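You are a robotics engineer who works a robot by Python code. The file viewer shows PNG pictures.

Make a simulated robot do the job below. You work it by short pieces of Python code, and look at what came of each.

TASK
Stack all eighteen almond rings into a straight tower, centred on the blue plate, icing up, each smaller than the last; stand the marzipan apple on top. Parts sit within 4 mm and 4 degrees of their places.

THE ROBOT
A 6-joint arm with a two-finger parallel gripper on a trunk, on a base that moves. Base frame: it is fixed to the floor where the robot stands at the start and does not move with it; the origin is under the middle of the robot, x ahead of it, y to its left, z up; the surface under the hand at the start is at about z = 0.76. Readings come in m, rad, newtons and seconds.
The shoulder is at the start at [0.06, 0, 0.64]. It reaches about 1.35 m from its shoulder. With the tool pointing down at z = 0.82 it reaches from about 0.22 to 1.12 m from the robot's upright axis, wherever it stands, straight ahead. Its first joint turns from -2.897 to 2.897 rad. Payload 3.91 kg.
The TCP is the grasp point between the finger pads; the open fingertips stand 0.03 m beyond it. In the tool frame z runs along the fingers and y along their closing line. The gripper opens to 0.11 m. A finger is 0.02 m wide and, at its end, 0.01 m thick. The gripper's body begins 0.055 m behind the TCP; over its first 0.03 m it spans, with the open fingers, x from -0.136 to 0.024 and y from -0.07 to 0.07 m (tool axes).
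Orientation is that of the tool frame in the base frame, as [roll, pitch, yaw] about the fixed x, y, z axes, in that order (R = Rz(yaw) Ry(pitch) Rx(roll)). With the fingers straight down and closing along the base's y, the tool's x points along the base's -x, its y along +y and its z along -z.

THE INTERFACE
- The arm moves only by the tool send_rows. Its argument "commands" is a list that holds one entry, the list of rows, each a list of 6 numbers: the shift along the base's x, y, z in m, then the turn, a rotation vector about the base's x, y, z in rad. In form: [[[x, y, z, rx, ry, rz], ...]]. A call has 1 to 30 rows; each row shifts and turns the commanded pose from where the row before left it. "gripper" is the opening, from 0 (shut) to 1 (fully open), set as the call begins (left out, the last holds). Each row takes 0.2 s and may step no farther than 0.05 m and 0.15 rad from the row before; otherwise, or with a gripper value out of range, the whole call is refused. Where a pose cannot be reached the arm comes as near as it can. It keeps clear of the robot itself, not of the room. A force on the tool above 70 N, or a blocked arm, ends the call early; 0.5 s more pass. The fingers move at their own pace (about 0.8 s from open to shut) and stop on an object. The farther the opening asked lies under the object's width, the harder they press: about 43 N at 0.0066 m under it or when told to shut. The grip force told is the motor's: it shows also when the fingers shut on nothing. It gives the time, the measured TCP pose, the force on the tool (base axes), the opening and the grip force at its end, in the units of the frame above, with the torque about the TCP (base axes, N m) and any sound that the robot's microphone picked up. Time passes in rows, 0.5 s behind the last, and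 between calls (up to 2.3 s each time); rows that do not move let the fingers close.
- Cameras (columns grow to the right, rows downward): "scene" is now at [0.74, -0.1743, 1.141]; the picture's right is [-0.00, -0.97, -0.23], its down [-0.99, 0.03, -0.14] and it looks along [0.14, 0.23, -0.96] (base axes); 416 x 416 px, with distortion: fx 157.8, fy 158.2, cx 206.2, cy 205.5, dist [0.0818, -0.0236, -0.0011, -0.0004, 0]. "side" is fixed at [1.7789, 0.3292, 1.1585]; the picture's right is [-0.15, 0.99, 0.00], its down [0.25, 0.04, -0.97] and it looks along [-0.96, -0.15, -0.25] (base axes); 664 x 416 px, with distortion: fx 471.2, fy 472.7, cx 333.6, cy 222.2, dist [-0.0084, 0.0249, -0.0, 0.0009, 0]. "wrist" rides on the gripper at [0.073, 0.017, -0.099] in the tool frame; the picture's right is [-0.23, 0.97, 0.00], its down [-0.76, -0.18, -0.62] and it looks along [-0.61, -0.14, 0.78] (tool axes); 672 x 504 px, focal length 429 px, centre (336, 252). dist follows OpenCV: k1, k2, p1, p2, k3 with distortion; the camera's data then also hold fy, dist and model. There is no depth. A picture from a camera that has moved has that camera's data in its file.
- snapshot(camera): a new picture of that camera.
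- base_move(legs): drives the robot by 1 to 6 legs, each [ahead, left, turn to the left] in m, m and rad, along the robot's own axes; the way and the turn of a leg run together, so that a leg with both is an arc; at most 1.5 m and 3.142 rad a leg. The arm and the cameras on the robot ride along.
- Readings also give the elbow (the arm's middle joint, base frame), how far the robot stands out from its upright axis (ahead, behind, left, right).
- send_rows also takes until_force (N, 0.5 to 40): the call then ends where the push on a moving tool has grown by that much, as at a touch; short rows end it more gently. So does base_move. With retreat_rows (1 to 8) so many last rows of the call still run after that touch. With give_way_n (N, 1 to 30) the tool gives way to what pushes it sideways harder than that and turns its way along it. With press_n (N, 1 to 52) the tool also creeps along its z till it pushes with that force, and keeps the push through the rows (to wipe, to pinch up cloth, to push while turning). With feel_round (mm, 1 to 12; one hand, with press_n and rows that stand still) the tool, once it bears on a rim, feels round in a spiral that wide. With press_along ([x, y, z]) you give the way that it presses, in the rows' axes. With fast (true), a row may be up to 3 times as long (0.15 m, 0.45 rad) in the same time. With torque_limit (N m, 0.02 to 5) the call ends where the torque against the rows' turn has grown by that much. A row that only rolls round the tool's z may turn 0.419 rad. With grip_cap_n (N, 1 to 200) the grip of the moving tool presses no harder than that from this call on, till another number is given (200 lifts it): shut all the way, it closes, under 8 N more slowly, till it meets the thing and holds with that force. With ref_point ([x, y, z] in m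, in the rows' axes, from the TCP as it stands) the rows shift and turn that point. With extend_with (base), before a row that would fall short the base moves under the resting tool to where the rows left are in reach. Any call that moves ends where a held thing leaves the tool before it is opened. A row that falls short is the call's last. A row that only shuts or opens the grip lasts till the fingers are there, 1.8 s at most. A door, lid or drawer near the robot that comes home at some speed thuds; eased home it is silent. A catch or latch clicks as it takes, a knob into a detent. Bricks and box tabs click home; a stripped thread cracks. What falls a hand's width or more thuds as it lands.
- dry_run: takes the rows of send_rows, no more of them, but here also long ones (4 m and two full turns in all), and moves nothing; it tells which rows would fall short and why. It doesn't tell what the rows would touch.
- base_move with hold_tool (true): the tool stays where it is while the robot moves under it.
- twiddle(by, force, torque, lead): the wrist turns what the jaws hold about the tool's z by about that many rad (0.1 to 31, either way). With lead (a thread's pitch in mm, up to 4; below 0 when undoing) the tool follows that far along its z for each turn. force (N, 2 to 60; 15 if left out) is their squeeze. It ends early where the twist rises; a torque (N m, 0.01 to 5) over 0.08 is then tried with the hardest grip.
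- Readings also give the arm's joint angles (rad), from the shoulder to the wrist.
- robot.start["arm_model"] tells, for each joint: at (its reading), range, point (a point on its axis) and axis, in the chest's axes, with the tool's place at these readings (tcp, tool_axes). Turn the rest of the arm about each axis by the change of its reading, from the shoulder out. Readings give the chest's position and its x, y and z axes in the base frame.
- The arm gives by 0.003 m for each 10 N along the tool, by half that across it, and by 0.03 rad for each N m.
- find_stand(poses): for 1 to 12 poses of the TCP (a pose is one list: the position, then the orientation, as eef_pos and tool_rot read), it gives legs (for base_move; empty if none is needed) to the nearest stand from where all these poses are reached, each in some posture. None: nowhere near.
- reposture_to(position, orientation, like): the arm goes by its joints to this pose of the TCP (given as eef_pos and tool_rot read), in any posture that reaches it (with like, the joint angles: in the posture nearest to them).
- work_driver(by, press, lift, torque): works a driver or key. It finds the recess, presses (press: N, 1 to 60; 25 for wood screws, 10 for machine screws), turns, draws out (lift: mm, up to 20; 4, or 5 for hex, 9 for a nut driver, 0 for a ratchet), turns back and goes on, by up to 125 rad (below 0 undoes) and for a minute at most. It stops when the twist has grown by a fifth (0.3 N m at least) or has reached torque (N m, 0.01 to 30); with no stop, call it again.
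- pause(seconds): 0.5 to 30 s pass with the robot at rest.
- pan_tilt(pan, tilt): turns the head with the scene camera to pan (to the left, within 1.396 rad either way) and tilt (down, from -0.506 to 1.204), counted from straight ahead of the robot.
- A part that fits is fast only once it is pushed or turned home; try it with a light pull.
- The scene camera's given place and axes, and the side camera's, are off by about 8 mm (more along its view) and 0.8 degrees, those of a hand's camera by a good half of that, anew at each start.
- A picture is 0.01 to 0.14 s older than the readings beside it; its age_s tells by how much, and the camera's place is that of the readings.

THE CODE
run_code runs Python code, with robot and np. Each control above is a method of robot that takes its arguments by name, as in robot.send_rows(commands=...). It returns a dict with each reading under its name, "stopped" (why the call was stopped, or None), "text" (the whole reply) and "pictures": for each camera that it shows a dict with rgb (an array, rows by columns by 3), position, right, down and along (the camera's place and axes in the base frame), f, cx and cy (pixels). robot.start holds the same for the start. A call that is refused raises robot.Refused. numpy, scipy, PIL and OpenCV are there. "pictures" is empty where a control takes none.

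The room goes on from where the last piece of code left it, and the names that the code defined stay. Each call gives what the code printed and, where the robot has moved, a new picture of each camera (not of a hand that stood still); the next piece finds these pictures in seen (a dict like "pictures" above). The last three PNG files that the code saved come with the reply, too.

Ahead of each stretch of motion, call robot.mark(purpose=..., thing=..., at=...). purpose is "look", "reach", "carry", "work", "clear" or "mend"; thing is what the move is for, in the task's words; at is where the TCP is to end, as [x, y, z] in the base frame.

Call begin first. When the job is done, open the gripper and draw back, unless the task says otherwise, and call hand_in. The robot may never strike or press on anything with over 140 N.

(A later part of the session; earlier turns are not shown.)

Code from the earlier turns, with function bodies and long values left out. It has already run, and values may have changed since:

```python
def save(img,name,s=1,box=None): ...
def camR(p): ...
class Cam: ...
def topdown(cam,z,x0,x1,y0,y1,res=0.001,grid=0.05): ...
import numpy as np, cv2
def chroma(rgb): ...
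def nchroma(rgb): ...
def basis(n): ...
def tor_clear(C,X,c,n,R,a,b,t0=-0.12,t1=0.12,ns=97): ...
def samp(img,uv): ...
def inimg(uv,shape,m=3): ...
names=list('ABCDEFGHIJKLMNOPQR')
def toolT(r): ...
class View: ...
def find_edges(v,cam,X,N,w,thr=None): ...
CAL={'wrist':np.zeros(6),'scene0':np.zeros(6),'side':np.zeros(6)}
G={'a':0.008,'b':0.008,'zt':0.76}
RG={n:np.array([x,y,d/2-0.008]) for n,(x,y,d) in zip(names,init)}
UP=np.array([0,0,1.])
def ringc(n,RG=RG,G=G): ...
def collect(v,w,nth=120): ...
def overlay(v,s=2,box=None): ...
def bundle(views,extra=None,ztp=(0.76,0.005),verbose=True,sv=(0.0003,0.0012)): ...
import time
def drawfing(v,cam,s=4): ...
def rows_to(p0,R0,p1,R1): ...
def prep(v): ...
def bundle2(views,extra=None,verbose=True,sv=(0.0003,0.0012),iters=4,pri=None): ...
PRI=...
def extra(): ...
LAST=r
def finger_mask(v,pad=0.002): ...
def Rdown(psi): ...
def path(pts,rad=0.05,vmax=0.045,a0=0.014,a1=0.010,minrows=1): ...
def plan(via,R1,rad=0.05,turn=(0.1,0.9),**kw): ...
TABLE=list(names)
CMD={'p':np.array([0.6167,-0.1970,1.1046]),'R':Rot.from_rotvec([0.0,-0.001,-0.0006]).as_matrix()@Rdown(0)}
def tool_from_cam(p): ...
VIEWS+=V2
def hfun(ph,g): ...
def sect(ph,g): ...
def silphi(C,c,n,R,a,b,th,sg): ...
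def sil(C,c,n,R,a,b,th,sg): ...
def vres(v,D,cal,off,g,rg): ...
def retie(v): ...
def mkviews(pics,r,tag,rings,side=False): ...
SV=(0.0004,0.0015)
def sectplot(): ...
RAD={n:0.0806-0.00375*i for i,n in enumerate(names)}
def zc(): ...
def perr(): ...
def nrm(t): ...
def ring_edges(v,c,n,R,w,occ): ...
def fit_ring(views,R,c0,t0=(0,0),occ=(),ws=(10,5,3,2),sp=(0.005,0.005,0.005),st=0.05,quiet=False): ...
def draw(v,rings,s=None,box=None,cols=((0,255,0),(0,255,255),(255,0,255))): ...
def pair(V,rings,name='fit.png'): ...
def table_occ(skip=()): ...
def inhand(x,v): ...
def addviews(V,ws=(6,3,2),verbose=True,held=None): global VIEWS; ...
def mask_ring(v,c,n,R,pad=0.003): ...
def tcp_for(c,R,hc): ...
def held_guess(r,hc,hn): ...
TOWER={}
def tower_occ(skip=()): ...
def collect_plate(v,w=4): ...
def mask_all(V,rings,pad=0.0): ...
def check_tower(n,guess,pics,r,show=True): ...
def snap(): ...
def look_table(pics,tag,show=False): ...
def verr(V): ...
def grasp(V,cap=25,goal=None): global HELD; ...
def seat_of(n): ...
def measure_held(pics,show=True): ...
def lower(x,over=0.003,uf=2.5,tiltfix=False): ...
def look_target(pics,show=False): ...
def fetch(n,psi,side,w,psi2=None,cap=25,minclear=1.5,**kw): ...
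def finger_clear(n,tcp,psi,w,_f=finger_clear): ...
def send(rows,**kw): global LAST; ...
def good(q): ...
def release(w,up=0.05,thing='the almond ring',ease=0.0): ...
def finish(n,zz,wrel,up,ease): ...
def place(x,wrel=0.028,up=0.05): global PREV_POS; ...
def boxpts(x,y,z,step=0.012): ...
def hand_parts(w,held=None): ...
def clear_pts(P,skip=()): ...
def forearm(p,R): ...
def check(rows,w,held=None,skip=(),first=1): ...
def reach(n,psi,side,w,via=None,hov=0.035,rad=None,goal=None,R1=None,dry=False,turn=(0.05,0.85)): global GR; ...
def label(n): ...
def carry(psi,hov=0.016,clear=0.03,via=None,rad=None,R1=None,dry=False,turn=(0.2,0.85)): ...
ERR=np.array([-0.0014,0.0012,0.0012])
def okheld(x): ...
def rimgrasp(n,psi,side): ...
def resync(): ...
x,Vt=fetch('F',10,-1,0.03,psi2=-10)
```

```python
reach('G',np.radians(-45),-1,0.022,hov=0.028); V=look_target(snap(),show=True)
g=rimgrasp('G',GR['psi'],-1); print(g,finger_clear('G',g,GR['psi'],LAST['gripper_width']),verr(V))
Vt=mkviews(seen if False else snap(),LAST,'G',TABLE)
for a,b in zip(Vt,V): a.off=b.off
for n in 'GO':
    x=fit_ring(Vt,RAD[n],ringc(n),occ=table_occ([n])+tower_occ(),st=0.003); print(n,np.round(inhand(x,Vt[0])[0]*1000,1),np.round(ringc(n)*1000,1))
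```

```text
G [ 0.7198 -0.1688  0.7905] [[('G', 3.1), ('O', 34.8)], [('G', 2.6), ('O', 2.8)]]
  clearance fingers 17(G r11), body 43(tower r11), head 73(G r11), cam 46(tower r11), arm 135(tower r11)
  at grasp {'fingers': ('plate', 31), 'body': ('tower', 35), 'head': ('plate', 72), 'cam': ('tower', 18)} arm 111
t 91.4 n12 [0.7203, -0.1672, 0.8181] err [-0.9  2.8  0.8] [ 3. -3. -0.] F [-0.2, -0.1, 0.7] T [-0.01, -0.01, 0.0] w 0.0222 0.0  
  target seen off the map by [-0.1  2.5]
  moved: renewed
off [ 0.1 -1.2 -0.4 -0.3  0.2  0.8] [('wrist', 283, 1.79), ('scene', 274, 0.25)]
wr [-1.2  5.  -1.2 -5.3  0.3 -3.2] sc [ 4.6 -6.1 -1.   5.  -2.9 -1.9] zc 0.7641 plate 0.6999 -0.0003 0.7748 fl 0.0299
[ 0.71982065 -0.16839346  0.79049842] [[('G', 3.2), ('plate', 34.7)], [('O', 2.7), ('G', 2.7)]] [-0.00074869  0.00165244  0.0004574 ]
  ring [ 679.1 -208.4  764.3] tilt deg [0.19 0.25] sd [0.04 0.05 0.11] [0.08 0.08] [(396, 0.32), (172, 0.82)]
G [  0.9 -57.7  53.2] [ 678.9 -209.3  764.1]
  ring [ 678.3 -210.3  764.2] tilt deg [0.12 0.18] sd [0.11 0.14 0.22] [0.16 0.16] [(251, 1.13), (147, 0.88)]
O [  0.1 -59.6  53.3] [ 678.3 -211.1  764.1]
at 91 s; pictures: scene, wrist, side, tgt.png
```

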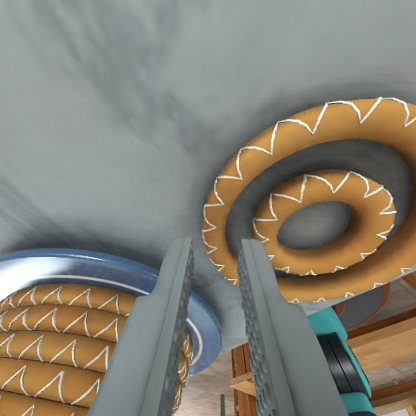

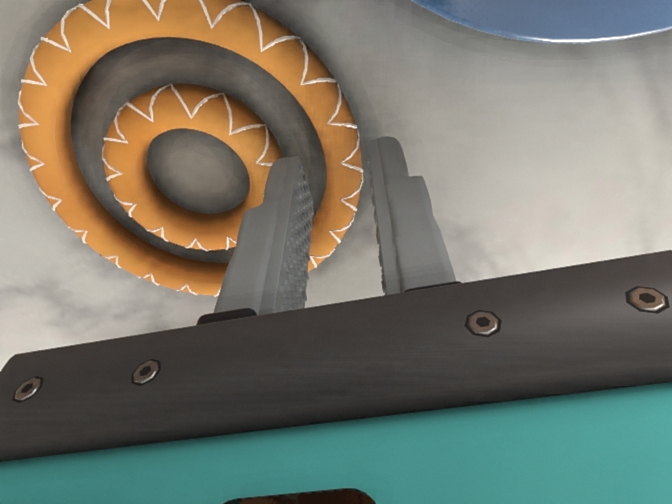

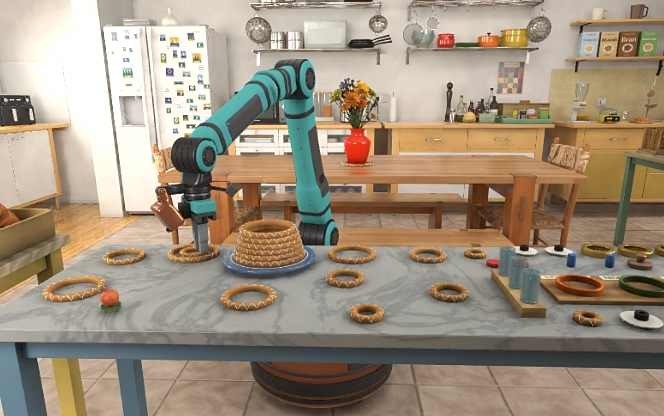

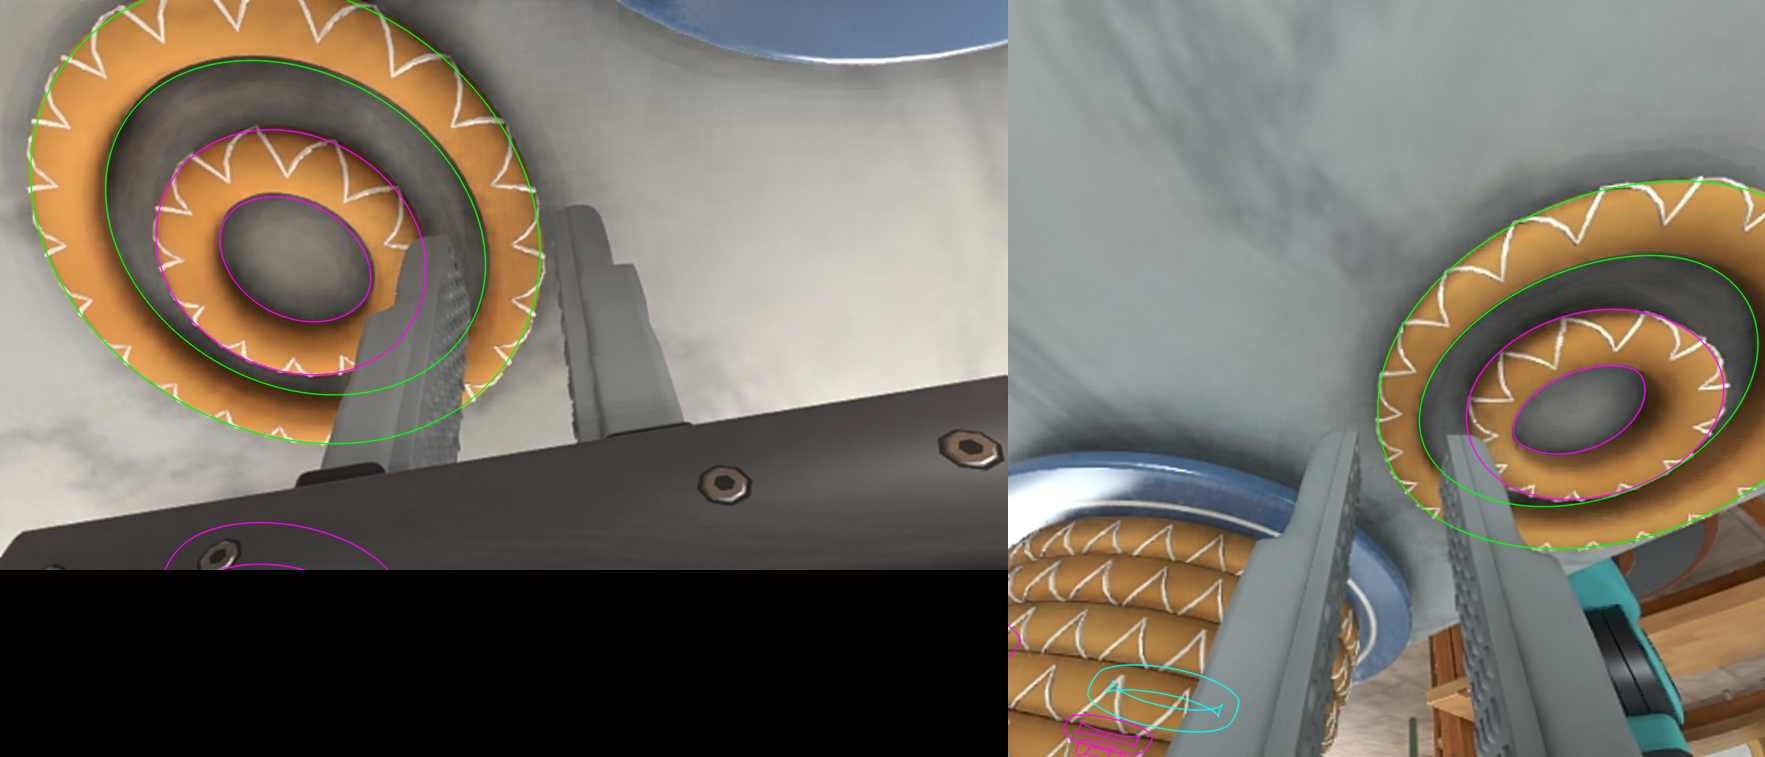

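```python
print('first',V[0].given.t,V[1].given.t,'later',Vt[0].given.t,Vt[1].given.t,'seen',seen['wrist']['position'],seen['scene']['position'])
VIEWS=[v for v in VIEWS if not any(v is u for u in V)]
for v in VIEWS:
    if 'G' in v.rings: collect(v,3)
bundle2(VIEWS,extra,verbose=False,sv=SV,iters=2)
def snap():
    prev=None
    for i in range(8):
        w=robot.snapshot(camera='wrist')['pictures']['wrist']
        if prev is not None and np.allclose(w['position'],prev['position'],atol=1e-5): break
        prev=w
    if i>1: print('  settled after',i)
    return {'wrist':w,'scene':robot.snapshot(camera='scene')['pictures']['scene']}
def look_target(pics,show=False):
    """where the target lies in the tool's frame, from these pictures alone"""
    n=GR['n']; Vt=mkviews(pics,LAST,n,TABLE)
    x=fit_ring(Vt,RAD[n],ringc(n),occ=table_occ([n])+tower_occ(),ws=(14,8,4,2,2),st=0.004,sp=(0.01,0.01,0.003))
    GR['x']=x; GR['rel']=inhand(x,Vt[0])[0]; print('  off the map by',np.round((x[:3]-ringc(n))*1000,1),'in tool',np.round(GR['rel']*1000,1))
    if show: pair(Vt,[(x[:3],nrm(x[3:]),RAD[n])],'tgt.png')
    return Vt
def grasp(V,cap=25,guard=None,want=None):
    global HELD
    n=GR['n']; want=np.array([0,GR['side']*(RAD[n]-0.0003),0.0263]) if want is None else want
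    Rt,pt=toolT(LAST); d=Rt@(GR['rel']-want); print('  shift',np.round(d*1000,1)); assert np.linalg.norm(d[:2])<0.012
    robot.mark(purpose='reach',thing=label(n),at=(pt+d).tolist())
    kw={} if guard is None else dict(until_force=guard)
    r=send(plan([CMD['p']+d*[1,1,0.35],CMD['p']+d],CMD['R'],rad=0.005,a0=0.007,a1=0.004),**kw)
    assert not r['stopped'] and abs(r['force'][2])<3, 'touch on the way down'
    r=send([[0]*6],gripper=0.0,grip_cap_n=cap)
    TABLE.remove(n); Vt=mkviews(snap(),LAST,n+'g',TABLE); c0=toolT(LAST)[1]+toolT(LAST)[0]@want
    x=fit_ring(Vt,RAD[n],c0,occ=table_occ()+tower_occ(),ws=(14,8,4,3,2),st=0.015,sp=(0.005,0.005,0.002)); hc,hn=inhand(x,Vt[0])
    HELD=dict(n=n,hc=hc,hn=hn); print('  in hand',np.round(hc*1000,1),np.round(hn,3))
    return Vt,x
V=look_target(snap())
Vt,x=grasp(V,guard=4)
pair(Vt,[(x[:3],nrm(x[3:]),RAD['G'])]+table_occ())
```

```text
first [ 0.6805 -0.1049  0.9166] [ 0.763  -0.2053  0.8482] later [ 0.6805 -0.1049  0.9166] [ 0.763  -0.2053  0.8482] seen [ 0.6805 -0.1049  0.9166] [ 0.763  -0.2053  0.8482]
  ring [ 678.8 -207.2  764.6] tilt deg [0.24 0.28] sd [0.04 0.05 0.11] [0.09 0.08] [(399, 0.29), (169, 0.73)]
  off the map by [-0.1  2.5  0.6] in tool [  1.1 -57.8  53.3]
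  shift [ -0.7   0.8 -27. ]
t 93.3 n5 [0.7187, -0.1671, 0.7906] err [-1.8  2.1  0.3] [ 3. -3. -0.] F [0.0, 0.3, -1.0] T [0.0, -0.03, -0.01] w 0.0222 0.1  
t 94.0 n1 [0.7189, -0.1669, 0.7908] err [-1.6  2.3  0.5] [ 2. -2. -2.] F [-0.7, -0.7, -0.4] T [-0.01, 0.06, 0.03] w 0.016 23.3  
  ring [ 678.  -208.6  763.4] tilt deg [0.14 0.05] sd [0.05 0.06 0.1 ] [0.07 0.07] [(336, 0.35), (119, 0.98)]
  in hand [ -0.7 -58.5  27.2] [-0.001  0.005 -1.   ]
at 94 s; pictures: scene, wrist, side, fit.png
```

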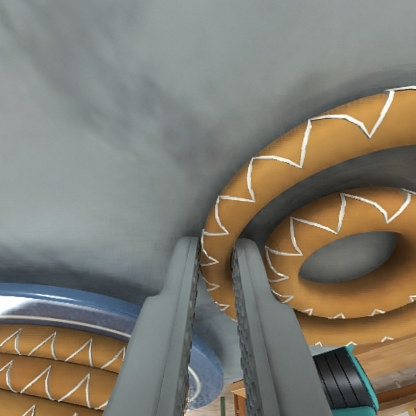

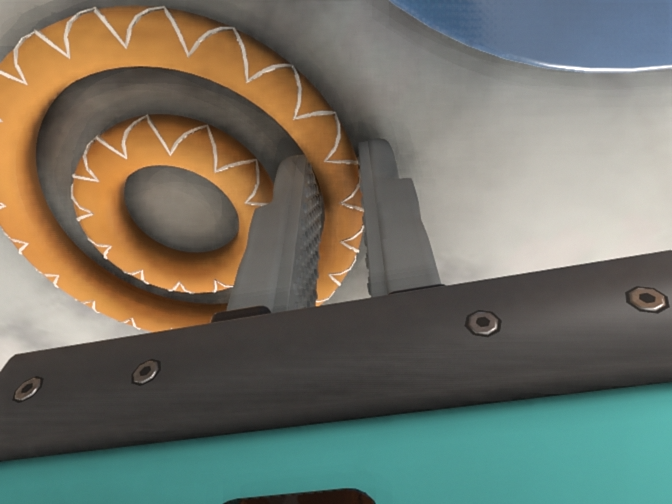

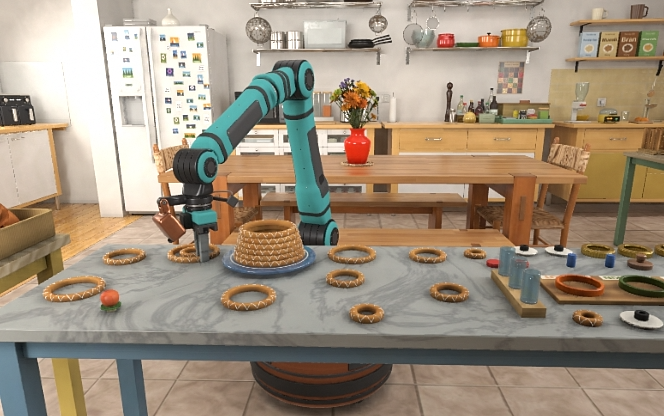

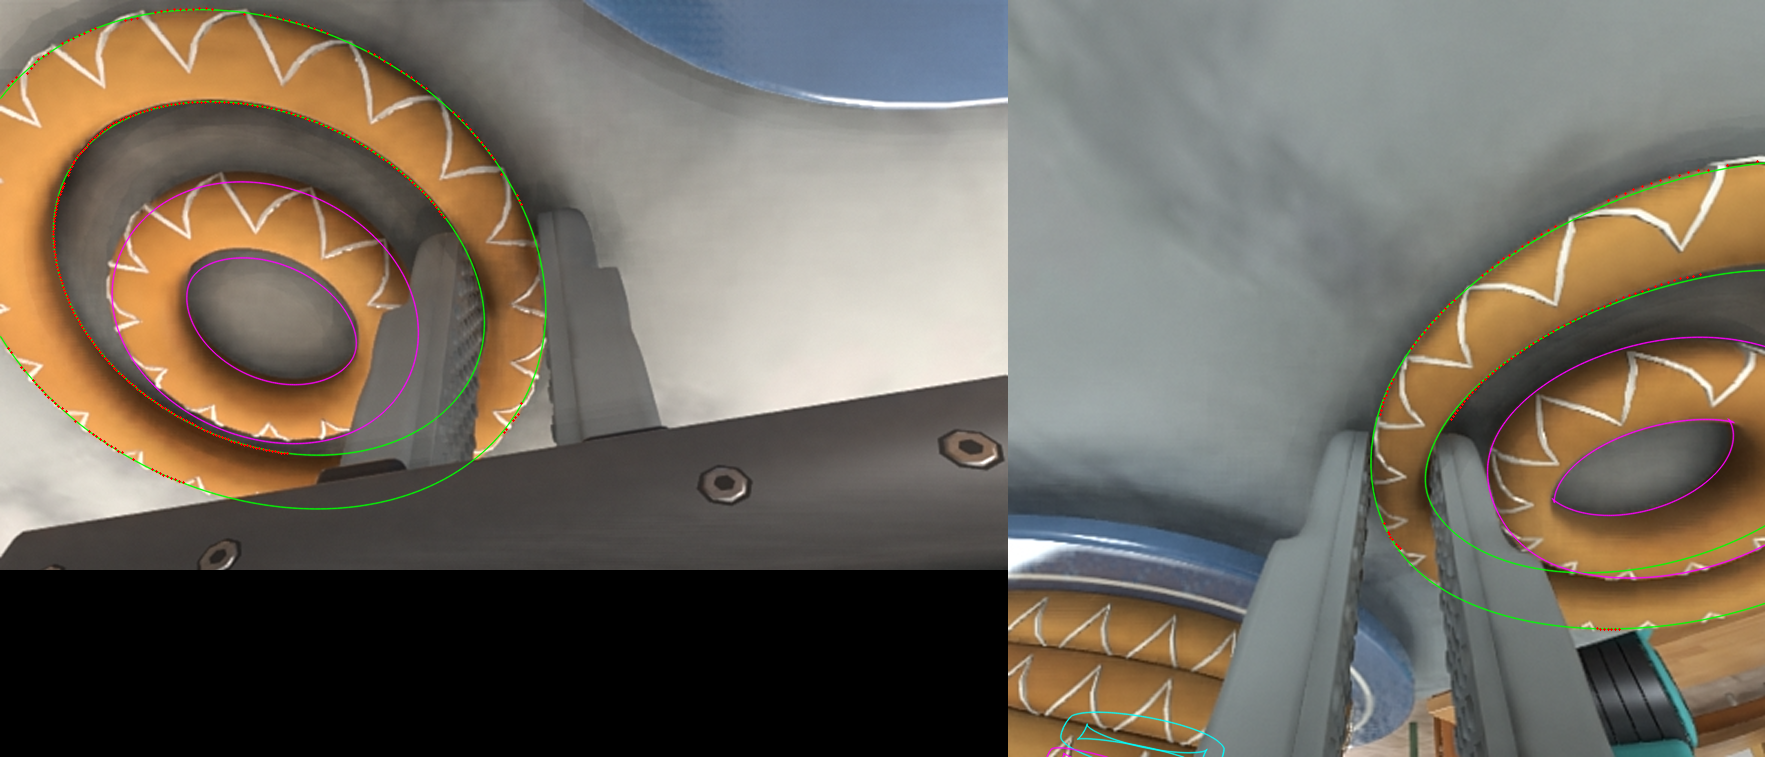

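```python
lib7 = r'''
def rimX(cam,th,g):
    er=np.stack([np.cos(th),np.sin(th),0*th],1); c=np.array([g['px'],g['py'],g['zt']+g['rz']]); P=c+g['rr']*er; d=cam.t-P
    u=(d*er).sum(1); w=d[:,2]; ph=np.arctan2(w,u)-np.arccos(np.clip(abs(g['rt'])/np.hypot(u,w),-1,1))
    N=np.cos(ph)[:,None]*er+np.sin(ph)[:,None]*UP
    return P+g['rt']*N,N,ph
def collect_rim(v,w):
    v.robs=None
    if v.name=='side': return
    cam=v.cam(); th=np.linspace(0,2*np.pi,240,endpoint=False); X,N,ph=rimX(cam,th,G)
    uv=cam.proj(X); t=np.roll(uv,-1,0)-np.roll(uv,1,0); n=np.stack([t[:,1],-t[:,0]],1); n/=np.linalg.norm(n,axis=1,keepdims=True)+1e-9
    n*=np.sign(((cam.proj(X+N*1e-4)-uv)*n).sum(1))[:,None]; q=(X-cam.t)@cam.R
    ss=np.arange(-w-4,w+4.01,0.25); E=[];I=[]; cc=v.B-v.Rr
    for i in range(len(th)):
        if q[i,2]<0.03 or np.hypot(q[i,0],q[i,1])>1.7*q[i,2] or ph[i]<-0.45: continue
        pts=uv[i]+ss[:,None]*n[i]
        if not inimg(pts,v.nc.shape,1).all() or samp(v.mask,pts).min()<0.99: continue
        p=samp(cc,pts); hi=p[:6].mean(); lo=p[-6:].mean()
        if hi<30 or abs(lo)>22 or hi-lo<28: continue
        h=lo+0.4*(hi-lo); k=np.nonzero((p[:-1]>=h)&(p[1:]<h))[0]
        if len(k)==0: continue
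        k=k[-1]; E.append(uv[i]+n[i]*(ss[k]+0.25*(p[k]-h)/(p[k]-p[k+1]))); I.append(i)
    if len(I)>3: v.robs=(th[I],np.array(E),n[I])
_vres0=vres
def vres(v,D,cal,off,g,rg):
    r=_vres0(v,D,cal,off,g,rg)
    if getattr(v,'robs',None) is not None:
        cam=v.cam(cal,off); th,E,N=v.robs; r=np.r_[r,((cam.proj(rimX(cam,th,g)[0])-E)*N).sum(1)*0.7]
    return r
def addviews(V,ws=(9,5,3,2),verbose=True,held=None):
    global VIEWS
    if held is not None:
        for v in V: mask_ring(v,*held)
    VIEWS+=V
    for w in ws:
        for v in V: collect(v,w); collect_plate(v,min(w,3)); collect_rim(v,w)
        if w!=ws[-1]: solo(V)
    sd=bundle2(VIEWS,extra,verbose=False,sv=SV,iters=2)
    if verbose:
        print('  off',np.round(V[0].off*1000,1),[(v.name[:2],len(q),0 if v.pobs is None else len(v.pobs[0]),0 if v.robs is None else len(v.robs[0]),round(1.48*float(np.median(np.abs(q))),2)) for v in V for q in [vres(v,prep(v),CAL[v.key],v.off,G,np.array([RG[n] for n in names]))] if len(q)],'plate %.4f %.4f'%(G['px'],G['py']))
def solo(V):
    rg=np.array([RG[n] for n in names]); off=V[0].off.copy(); sg=np.array([SV[0]]*3+[SV[1]]*3); D=[prep(v) for v in V]
    f=lambda o:np.concatenate([vres(v,d,CAL[v.key],o,G,rg) for v,d in zip(V,D)])
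    for it in range(4):
        r=f(off)
        if len(r)==0: return
        J=np.stack([(f(off+1e-6*e)-r)/1e-6 for e in np.eye(6)],1); s0=max(0.4,1.48*np.median(np.abs(r))); w=1/(1+(r/(2*s0))**2)/(2*0.4)**2
        off=off-np.linalg.solve(J.T@(J*w[:,None])+np.diag(1/sg**2),J.T@(w*r)+off/sg**2)
    for v in V: v.off=off.copy()
'''
exec(lib7)
G.update(rr=0.112,rz=G['ph']-0.002,rt=0.002); PRI.update(rt=(0.002,0.001)); SV=(0.0009,0.002)
t=time.time()
for w in (7,4,2):
    for v in VIEWS: collect_rim(v,w)
    bundle2(VIEWS,extra,verbose=(w==2),sv=SV,iters=2)
print(time.time()-t)
for v in VIEWS:
    if v.name=='wrist': print(v.tag,np.round(v.rd['eef_pos'],2),round(np.degrees(v.rd['tool_rot'][2])%360-180),np.round(v.off*1000,1))
```

```text
wr  n1093 0.29 | sc  n1515 0.32 | si  n1079 0.26 | wr h n1068 0.27 | sc h n755 0.22 | wr A n367 0.29 | sc A n417 0.40 | wr Ag n167 0.28 | sc Ag n175 0.53 | wr Ap n308 0.19 | sc Ap n259 0.22 | wr Ap2 n244 0.25 | sc Ap2 n141 0.23 | wr Ar n412 0.23 | sc Ar n346 0.20 | wr B n241 0.21 | sc B n340 0.64 | wr Bp n81 0.33 | sc Bp n266 0.29 | wr Br n241 0.40 | sc Br n415 0.29 | wr C n140 0.82 | sc C n362 0.23 | wr Cp n448 0.25 | sc Cp n250 0.23 | wr Cr n516 0.32 | sc Cr n395 0.23 | wr D n362 0.18 | sc D n501 0.27 | wr Dp n301 0.24 | sc Dp n271 0.19 | wr Dr n365 0.22 | sc Dr n420 0.17 | wr E n313 0.26 | sc E n427 0.68 | wr Ep n248 0.34 | sc Ep n318 0.27 | wr Er n344 0.27 | sc Er n393 0.24 | wr F n210 0.27 | sc F n297 0.31 | wr Fp n188 0.25 | sc Fp n358 0.42 | wr Fr n362 0.24 | sc Fr n409 0.46
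wrist [-1.2  4.8 -1.2 -6.3  0.5 -3.7] +- [0.3 0.6 0.8 0.5 0.8 0.9]
scene0 [ 5.9 -4.8 -0.5  7.9 -2.2 -4. ] +- [0.5 0.6 0.9 1.3 0.9 1.1]
side [ 1.9  5.9  5.3 -3.9 -4.4  3.4] +- [1.5 1.2 1.3 0.8 1.3 0.5]
scene1 [ 4.3 -6.2 -1.   5.6 -1.7 -1.8] +- [0.3 0.6 0.8 0.5 0.7 0.9]
a 0.0080(0.0000), b 0.0075(0.0000), zt 0.7565(0.0010), px 0.6998(0.0003), py -0.0002(0.0003), pr 0.0948(0.0001), ph 0.0181(0.0001), sx -0.0010(0.0003), sy -0.0001(0.0003), fl 0.0300(0.0009), bias_wrist 0.0543(0.0260), bias_scene 0.0324(0.0193), bias_side -0.0494(0.0302), h0 0.0075(0.0000), c2 0.0004(0.0000), s2 -0.0001(0.0000), c3 -0.0001(0.0000), s3 -0.0003(0.0000), c4 -0.0005(0.0000), s4 -0.0001(0.0000), rr 0.1122(0.0006), rz 0.0152(0.0002), rt 0.0031(0.0006)
extra [ 1.3 -0.6  1.3  1.1 -0.9  0.7 -1.2  1.  -0.   0.1  0.6  0.8 -0.5  0.3 -1.2  0.9]
7.034688949584961
 [ 0.62 -0.2   1.1 ] 0 [-0.2  1.3 -0.1 -0.3  0.7 -1.9]
h [ 0.62 -0.2   1.1 ] 0 [-0.4  1.   0.1 -1.5 -0.1 -1.3]
A [0.67 0.3  0.83] 30 [-0.1 -0.9  0.2 -0.4 -0.8  2. ]
Ag [0.67 0.3  0.79] 30 [ 0.9 -0.1  0.6 -1.4 -1.1  1.2]
Ap [ 0.7  -0.08  0.83] 0 [-0.  -0.3  0.   1.   0.1 -0.5]
Ap2 [ 0.7  -0.08  0.81] 0 [-0.8 -0.7  0.1 -1.3  0.4  0.4]
Ar [ 0.7  -0.08  0.86] 0 [ 0.6 -0.4  0.1  0.4  0.3 -1.2]
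B [0.98 0.1  0.83] -35 [ 0.1 -0.6 -0.5 -0.7 -1.6 -1.1]
Bp [0.75 0.06 0.84] -35 [-0.2 -0.5  0.7  0.  -0.   0.6]
Br [0.75 0.06 0.87] -35 [-0.5  0.3 -0.5  1.5 -0.2  1.1]
C [ 0.68 -0.44  0.82] -35 [ 0.7 -0.2 -0.1  0.3 -1.   0.2]
Cp [ 0.69 -0.07  0.85] -10 [-0.2  0.4  0.4 -0.3  0.4 -0.3]
Cr [ 0.69 -0.07  0.88] -10 [-0.8  0.2  0.3 -0.2 -1.2 -0.3]
D [0.85 0.34 0.82] 5 [-0.7  0.3 -0.4 -0.7  0.7  1. ]
Dp [ 0.7  -0.07  0.86] 5 [ 0.4 -0.4  0.  -0.9  1.8 -1.7]
Dr [ 0.7  -0.07  0.89] 5 [-0.   0.9 -0.9  0.5  1.9 -2.6]
E [0.85 0.15 0.82] 35 [ 0.6 -0.3  0.9  1.2  0.8  0.1]
Ep [ 0.72 -0.06  0.87] 15 [ 0.3 -0.1 -0.4 -0.4 -0.8 -0.5]
Er [ 0.72 -0.06  0.91] 15 [ 0.6 -1.  -0.1  0.   0.1  0.1]
F [ 0.88 -0.12  0.82] 10 [ 0.9 -0.9  0.7  1.7  0.5 -0.9]
Fp [0.71 0.06 0.89] -10 [-0.3  0.6 -0.4 -0.3 -0.6  4.7]
Fr [0.71 0.06 0.92] -10 [-0.8  1.4 -0.4 -0.7 -2.4  1.8]
at 94 s; pictures: none, as the robot has not moved
```

```python
PITCH=0.0125
carry(np.radians(-10),turn=(0.3,0.9)); x,Vt=measure_held(snap())
if okheld(x): q=place(x)
```

```text
clearance fingers 44(tower r6), body 60(tower r3), head 101(tower r3), cam 75(tower r3), held 41(tower r6), arm 158(tower r3)
t 97.3 n14 [0.7081, 0.0584, 0.8984] err [-2.6  2.1  1.1] [-2.  2. -0.] F [0.3, -0.2, -0.2] T [0.03, -0.06, 0.02] w 0.0159 23.6  
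  off [ 0.7 -0.  -0.  -0.5 -0.6  5.3] [('wr', 215, 14, 29, 0.32), ('sc', 387, 0, 97, 0.32)] plate 0.6998 -0.0002
  ring [700.2   0.8 871.3] tilt deg [-0.11  0.52] sd [0.05 0.09 0.1 ] [0.07 0.07] [(163, 0.25), (76, 0.35)]
  in hand [ -1.2 -58.1  27.2] [ 0.005  0.006 -1.   ] to seat [ -0.4  -1.  -16. ]
t 99.6 n11 [0.7088, 0.0579, 0.8819] err [-1.5  2.6  4.6] [-3.  0. -0.] F [0.5, 0.1, 0.5] T [0.01, -0.08, 0.01] w 0.0159 23.0 STOP stopped in row 9: the force on the tool changed by as much as was aske 
  ring at touch [700.9   0.3 854.8]
t 101.6 n6 [0.7091, 0.0563, 0.9326] err [-2.3  0.5  1.8] [-3.  0. -0.] F [-0.3, -0.3, 0.2] T [0.0, -0.04, -0.01] w 0.028 0.1  
  off [-0.5  1.1  0.1 -1.2  0.4  3.5] [('wr', 302, 16, 51, 0.22), ('sc', 427, 5, 128, 0.27)] plate 0.6997 -0.0002
  ring [699.8  -0.2 854.6] tilt deg [0.14 1.07] sd [0.06 0.12 0.26] [0.19 0.18] [(173, 0.36), (94, 0.33)]
  plate pts [16, 5] off centre mm [0. 0.] z over plate 80.0
  pitch 11.8
at 102 s; pictures: scene, wrist, side, placed.png
```

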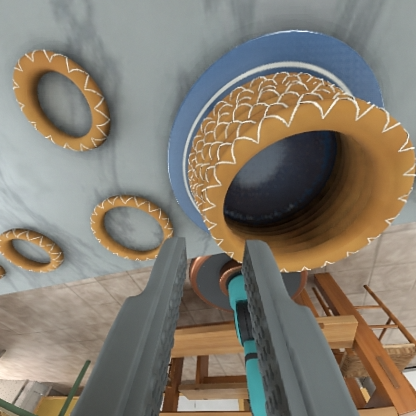

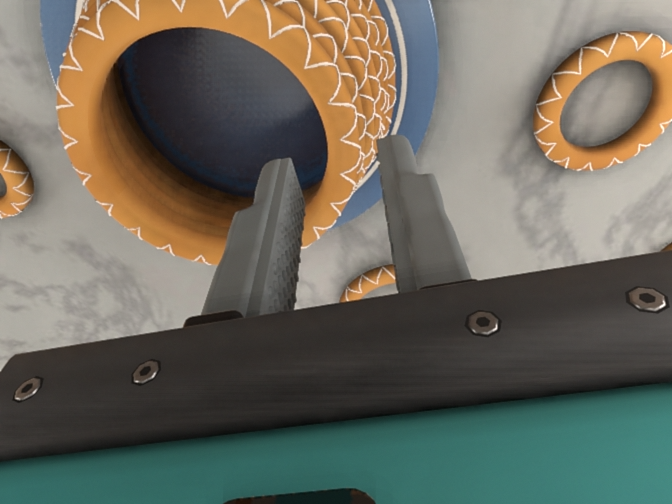

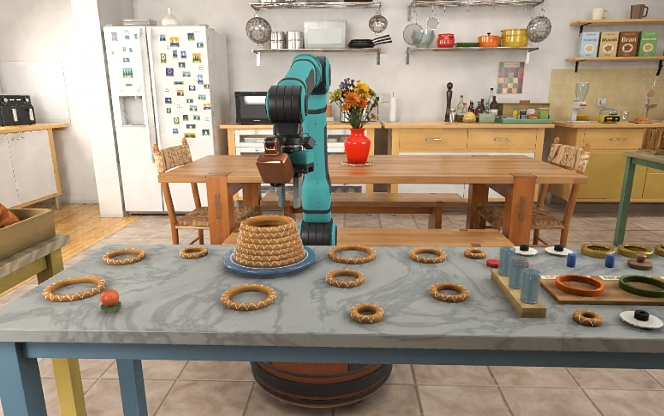

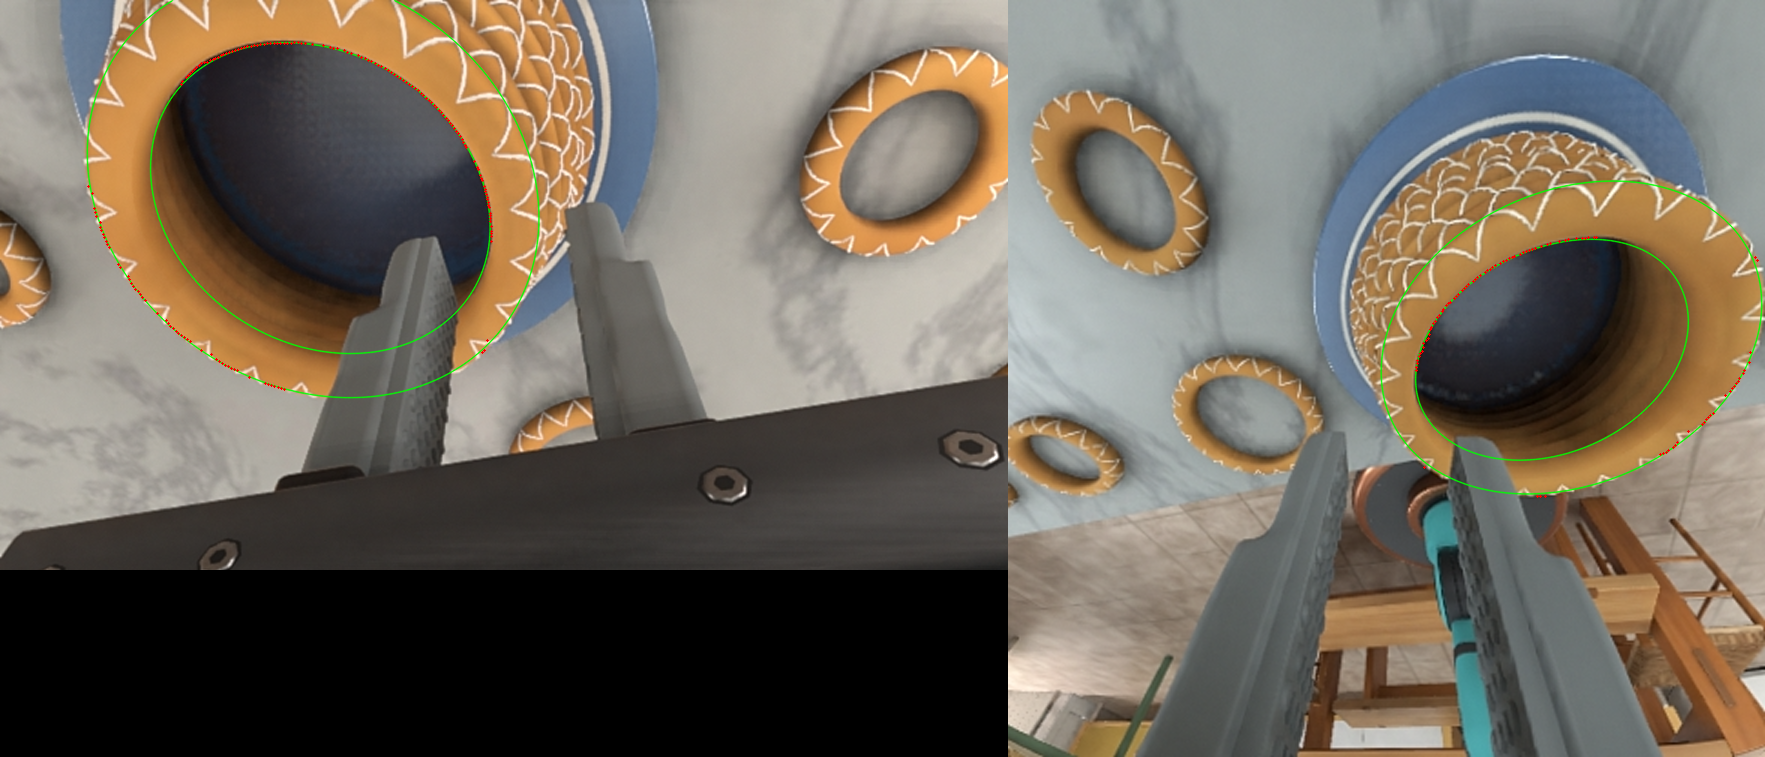

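```python
def fetch(n,psi,side,w,psi2=None,cap=25,**kw):
    resync(); reach(n,np.radians(psi),side,w,**kw); V=look_target(snap())
    Vt,x=grasp(V,cap)
    if not 0.010<LAST['gripper_width']<0.0185: print('BAD WIDTH'); return None,V
    carry(np.radians(psi if psi2 is None else psi2)); return measure_held(snap())
PITCH=0.0123
x,Vt=fetch('H',5,-1,0.03,psi2=-5,hov=0.03)
if okheld(x): q=place(x)
```

```text
H [0.6274 0.2518 0.7904] [[('H', 7.1), ('L', 65.2)], [('H', 6.4), ('L', 105.2)]]
  clearance fingers 19(H r10), body 101(H r10), head 75(H r10), cam 127(H r10), arm 189(H r10)
  at grasp {'fingers': ('plate', 113), 'body': ('plate', 101), 'head': ('plate', 102), 'cam': ('plate', 172)} arm 159
t 105.2 n11 [0.6287, 0.2515, 0.8199] err [-0.1  0.9  0.7] [ 1. -3.  2.] F [-0.6, 0.5, 0.1] T [0.01, -0.02, 0.01] w 0.0298 0.1  
  ring [632.2 198.3 764.1] tilt deg [-0.12  0.31] sd [0.04 0.05 0.11] [0.1 0.1] [(398, 0.53), (304, 0.59)]
  off the map by [0.1 0.4 0.1] in tool [  1.4 -53.4  55.7]
  shift [ -1.4   0.6 -29.4]
t 106.8 n5 [0.6265, 0.2526, 0.7914] err [-1.   1.4  1.6] [ 1. -3.  2.] F [0.0, 0.3, -0.8] T [0.01, -0.02, 0.03] w 0.0298 0.0  
t 107.9 n1 [0.6263, 0.2531, 0.7917] err [-1.2  1.9  1.9] [-1. -1.  2.] F [0.6, -1.0, -0.2] T [0.04, -0.02, 0.02] w 0.0138 25.8  
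  ring [627.9 199.1 764.8] tilt deg [-0.05  0.56] sd [0.04 0.07 0.09] [0.08 0.08] [(329, 0.51), (208, 0.8)]
  in hand [  3.3 -53.9  26.9] [-0.001  0.008 -1.   ]
  clearance fingers 47(tower r9), body 126(tower r3), head 101(M r3), cam 156(tower r9), held 44(tower r6), arm 206(tower r3)
t 111.3 n14 [0.7089, 0.0532, 0.9107] err [-0.2  1.2  2.1] [-3. -2.  3.] F [-0.7, 0.4, -0.9] T [0.05, -0.02, 0.02] w 0.0138 25.9  
  off [-1.3  0.2 -1.   1.2 -1.1  2.9] [('wr', 257, 9, 35, 0.21), ('sc', 253, 0, 117, 0.27)] plate 0.6998 -0.0002
  ring [700.2   0.1 883.4] tilt deg [-0.42  0.03] sd [0.04 0.09 0.1 ] [0.07 0.08] [(166, 0.36), (88, 0.45)]
  in hand [  3.2 -53.8  26.5] [ 0.004 -0.001 -1.   ] to seat [ -0.4  -0.2 -16.5]
t 113.3 n11 [0.7076, 0.0534, 0.8935] err [-1.1  1.7  5.3] [-5. -2.  3.] F [0.8, -0.4, 1.1] T [0.02, 0.0, -0.02] w 0.0138 25.5 STOP stopped in row 8: the force on the tool changed by as much as was aske 
  ring at touch [698.9   0.3 866.2]
t 115.3 n6 [0.7076, 0.0528, 0.9439] err [-0.2  0.6  2.5] [-5. -2.  3.] F [0.5, 0.3, -0.7] T [0.01, 0.0, -0.01] w 0.0287 0.1  
  off [-0.1  0.2  0.5  0.6 -2.1  2.4] [('wr', 326, 15, 47, 0.24), ('sc', 291, 0, 131, 0.24)] plate 0.6998 -0.0002
  ring [699.8  -0.2 867.5] tilt deg [0.03 1.03] sd [0.06 0.12 0.26] [0.22 0.2 ] [(183, 0.43), (87, 0.51)]
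  plate pts [15, 0] off centre mm [ 0.1 -0. ] z over plate 92.8
  pitch 12.9
at 115 s; pictures: scene, wrist, side, placed.png
```

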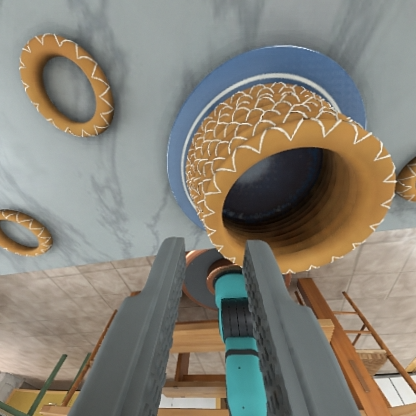

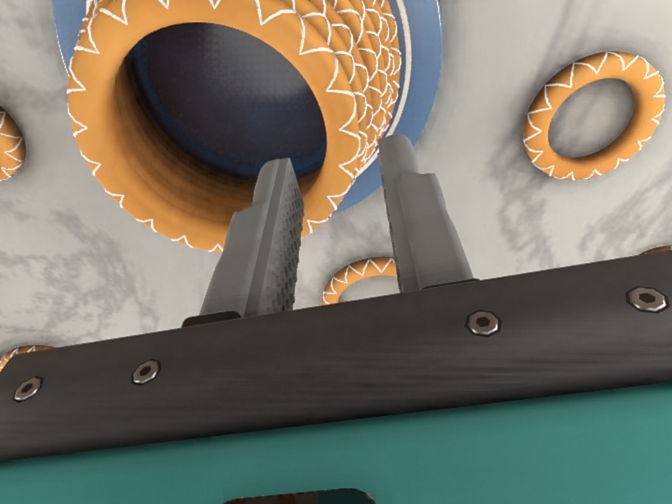

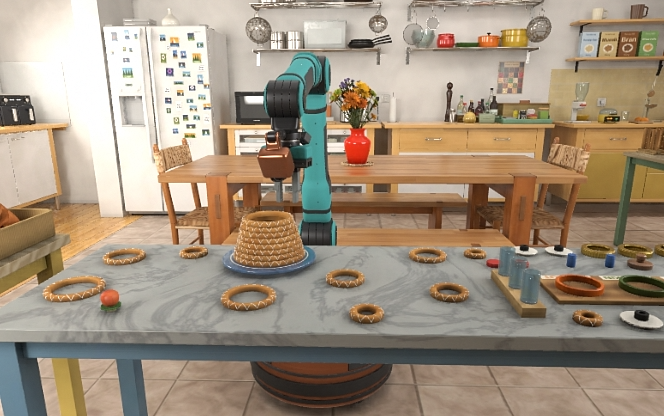

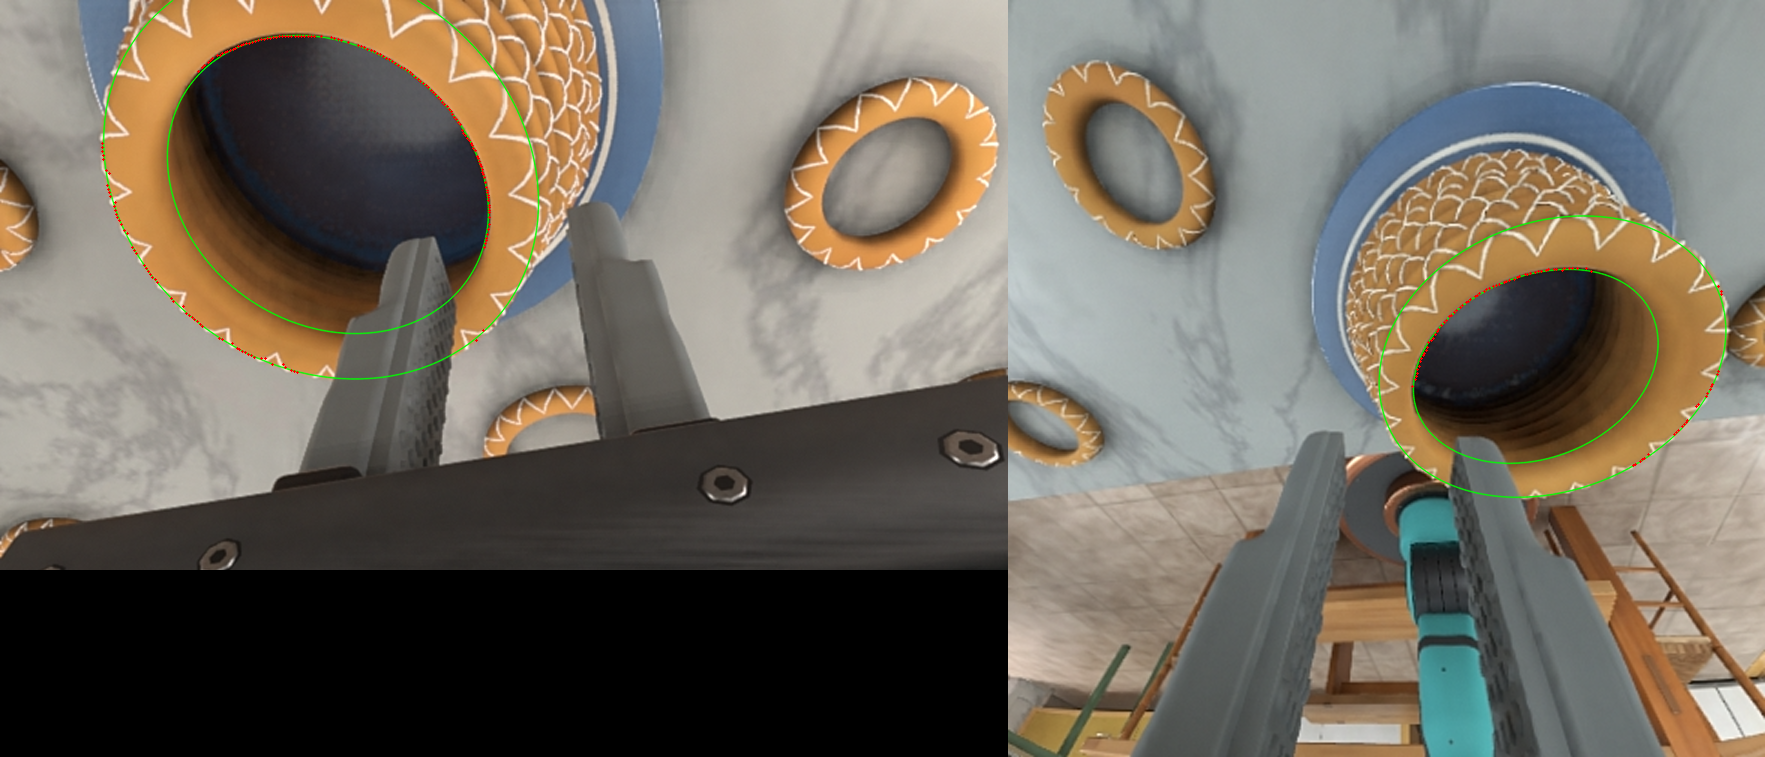

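```python
PITCH=0.0123
x,Vt=fetch('I',-20,1,0.03,psi2=-5,hov=0.03)
if okheld(x): q=place(x)
def side_view(s=7,box=(205,140,335,285)):
    p=robot.snapshot(camera='side')['pictures']['side']; v=View('side',p,'side'); cam=v.cam()
    im=cv2.resize(p['rgb'],None,fx=s,fy=s,interpolation=cv2.INTER_CUBIC); raw=im.copy()
    for n,x in TOWER.items():
        c=np.array([G['px'],G['py'],x[2]]); d=c-cam.t; u=np.array([-d[1],d[0],0]); u/=np.linalg.norm(u)
        for sg in (1,-1):
            uv=(cam.proj(c+sg*u*(RAD[n]+0.0075)-[0,0,0.001])+0.5)*s-0.5; cv2.circle(im,tuple(np.round(uv).astype(int)),2,(0,255,0),-1)
    cut=lambda a:a[box[1]*s:box[3]*s,box[0]*s:box[2]*s]
    save(np.hstack([cut(raw),cut(im)]),'side.png')
side_view()
```

```text
I [ 0.9228 -0.4044  0.7904] [[('I', 6.3), ('K', 134.3)], [('I', 7.1), ('K', 127.9)]]
  clearance fingers 19(I r17), body 101(I r17), head 75(I r17), cam 127(I r17), arm 189(I r17)
  at grasp {'fingers': ('apple', 141), 'body': ('apple', 108), 'head': ('apple', 125), 'cam': ('apple', 146)} arm 159
t 120.0 n18 [0.9231, -0.4032, 0.8205] err [-1.1  2.4  1.3] [-2. -0.  1.] F [0.7, -0.5, 0.2] T [0.01, 0.0, 0.01] w 0.0298 0.0  
  ring [ 935.1 -358.   763. ] tilt deg [ 0.01 -0.  ] sd [1.35 2.06 2.31] [0.23 0.23] [(11, 2.09), (2, 0.76)]
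  off the map by [-4.9 -0.9 -1. ] in tool [ 4.2 46.7 57.4]
  shift [ -5.2  -2.  -31.1]
t 121.3 n5 [0.9188, -0.4058, 0.7907] err [-0.2  1.8  2.6] [-2. -0.  1.] F [0.9, -0.2, 1.1] T [0.02, -0.03, -0.05] w 0.0297 0.0  
t 122.7 n1 [0.9188, -0.406, 0.7907] err [-0.2  1.6  2.6] [3. 1. 4.] F [0.4, 1.8, 2.4] T [0.02, -0.02, -0.01] w 0.0001 5.4  
  ring [ 934.9 -358.4  764.2] tilt deg [ 0.05 -0.04] sd [0.65 1.13 0.97] [0.81 0.81] [(12, 1.5), (7, 1.16)]
  in hand [ 0.9 50.2 26.7] [ 0.001  0.002 -1.   ]
BAD WIDTH
at 123 s; pictures: scene, wrist, side, side.png
```

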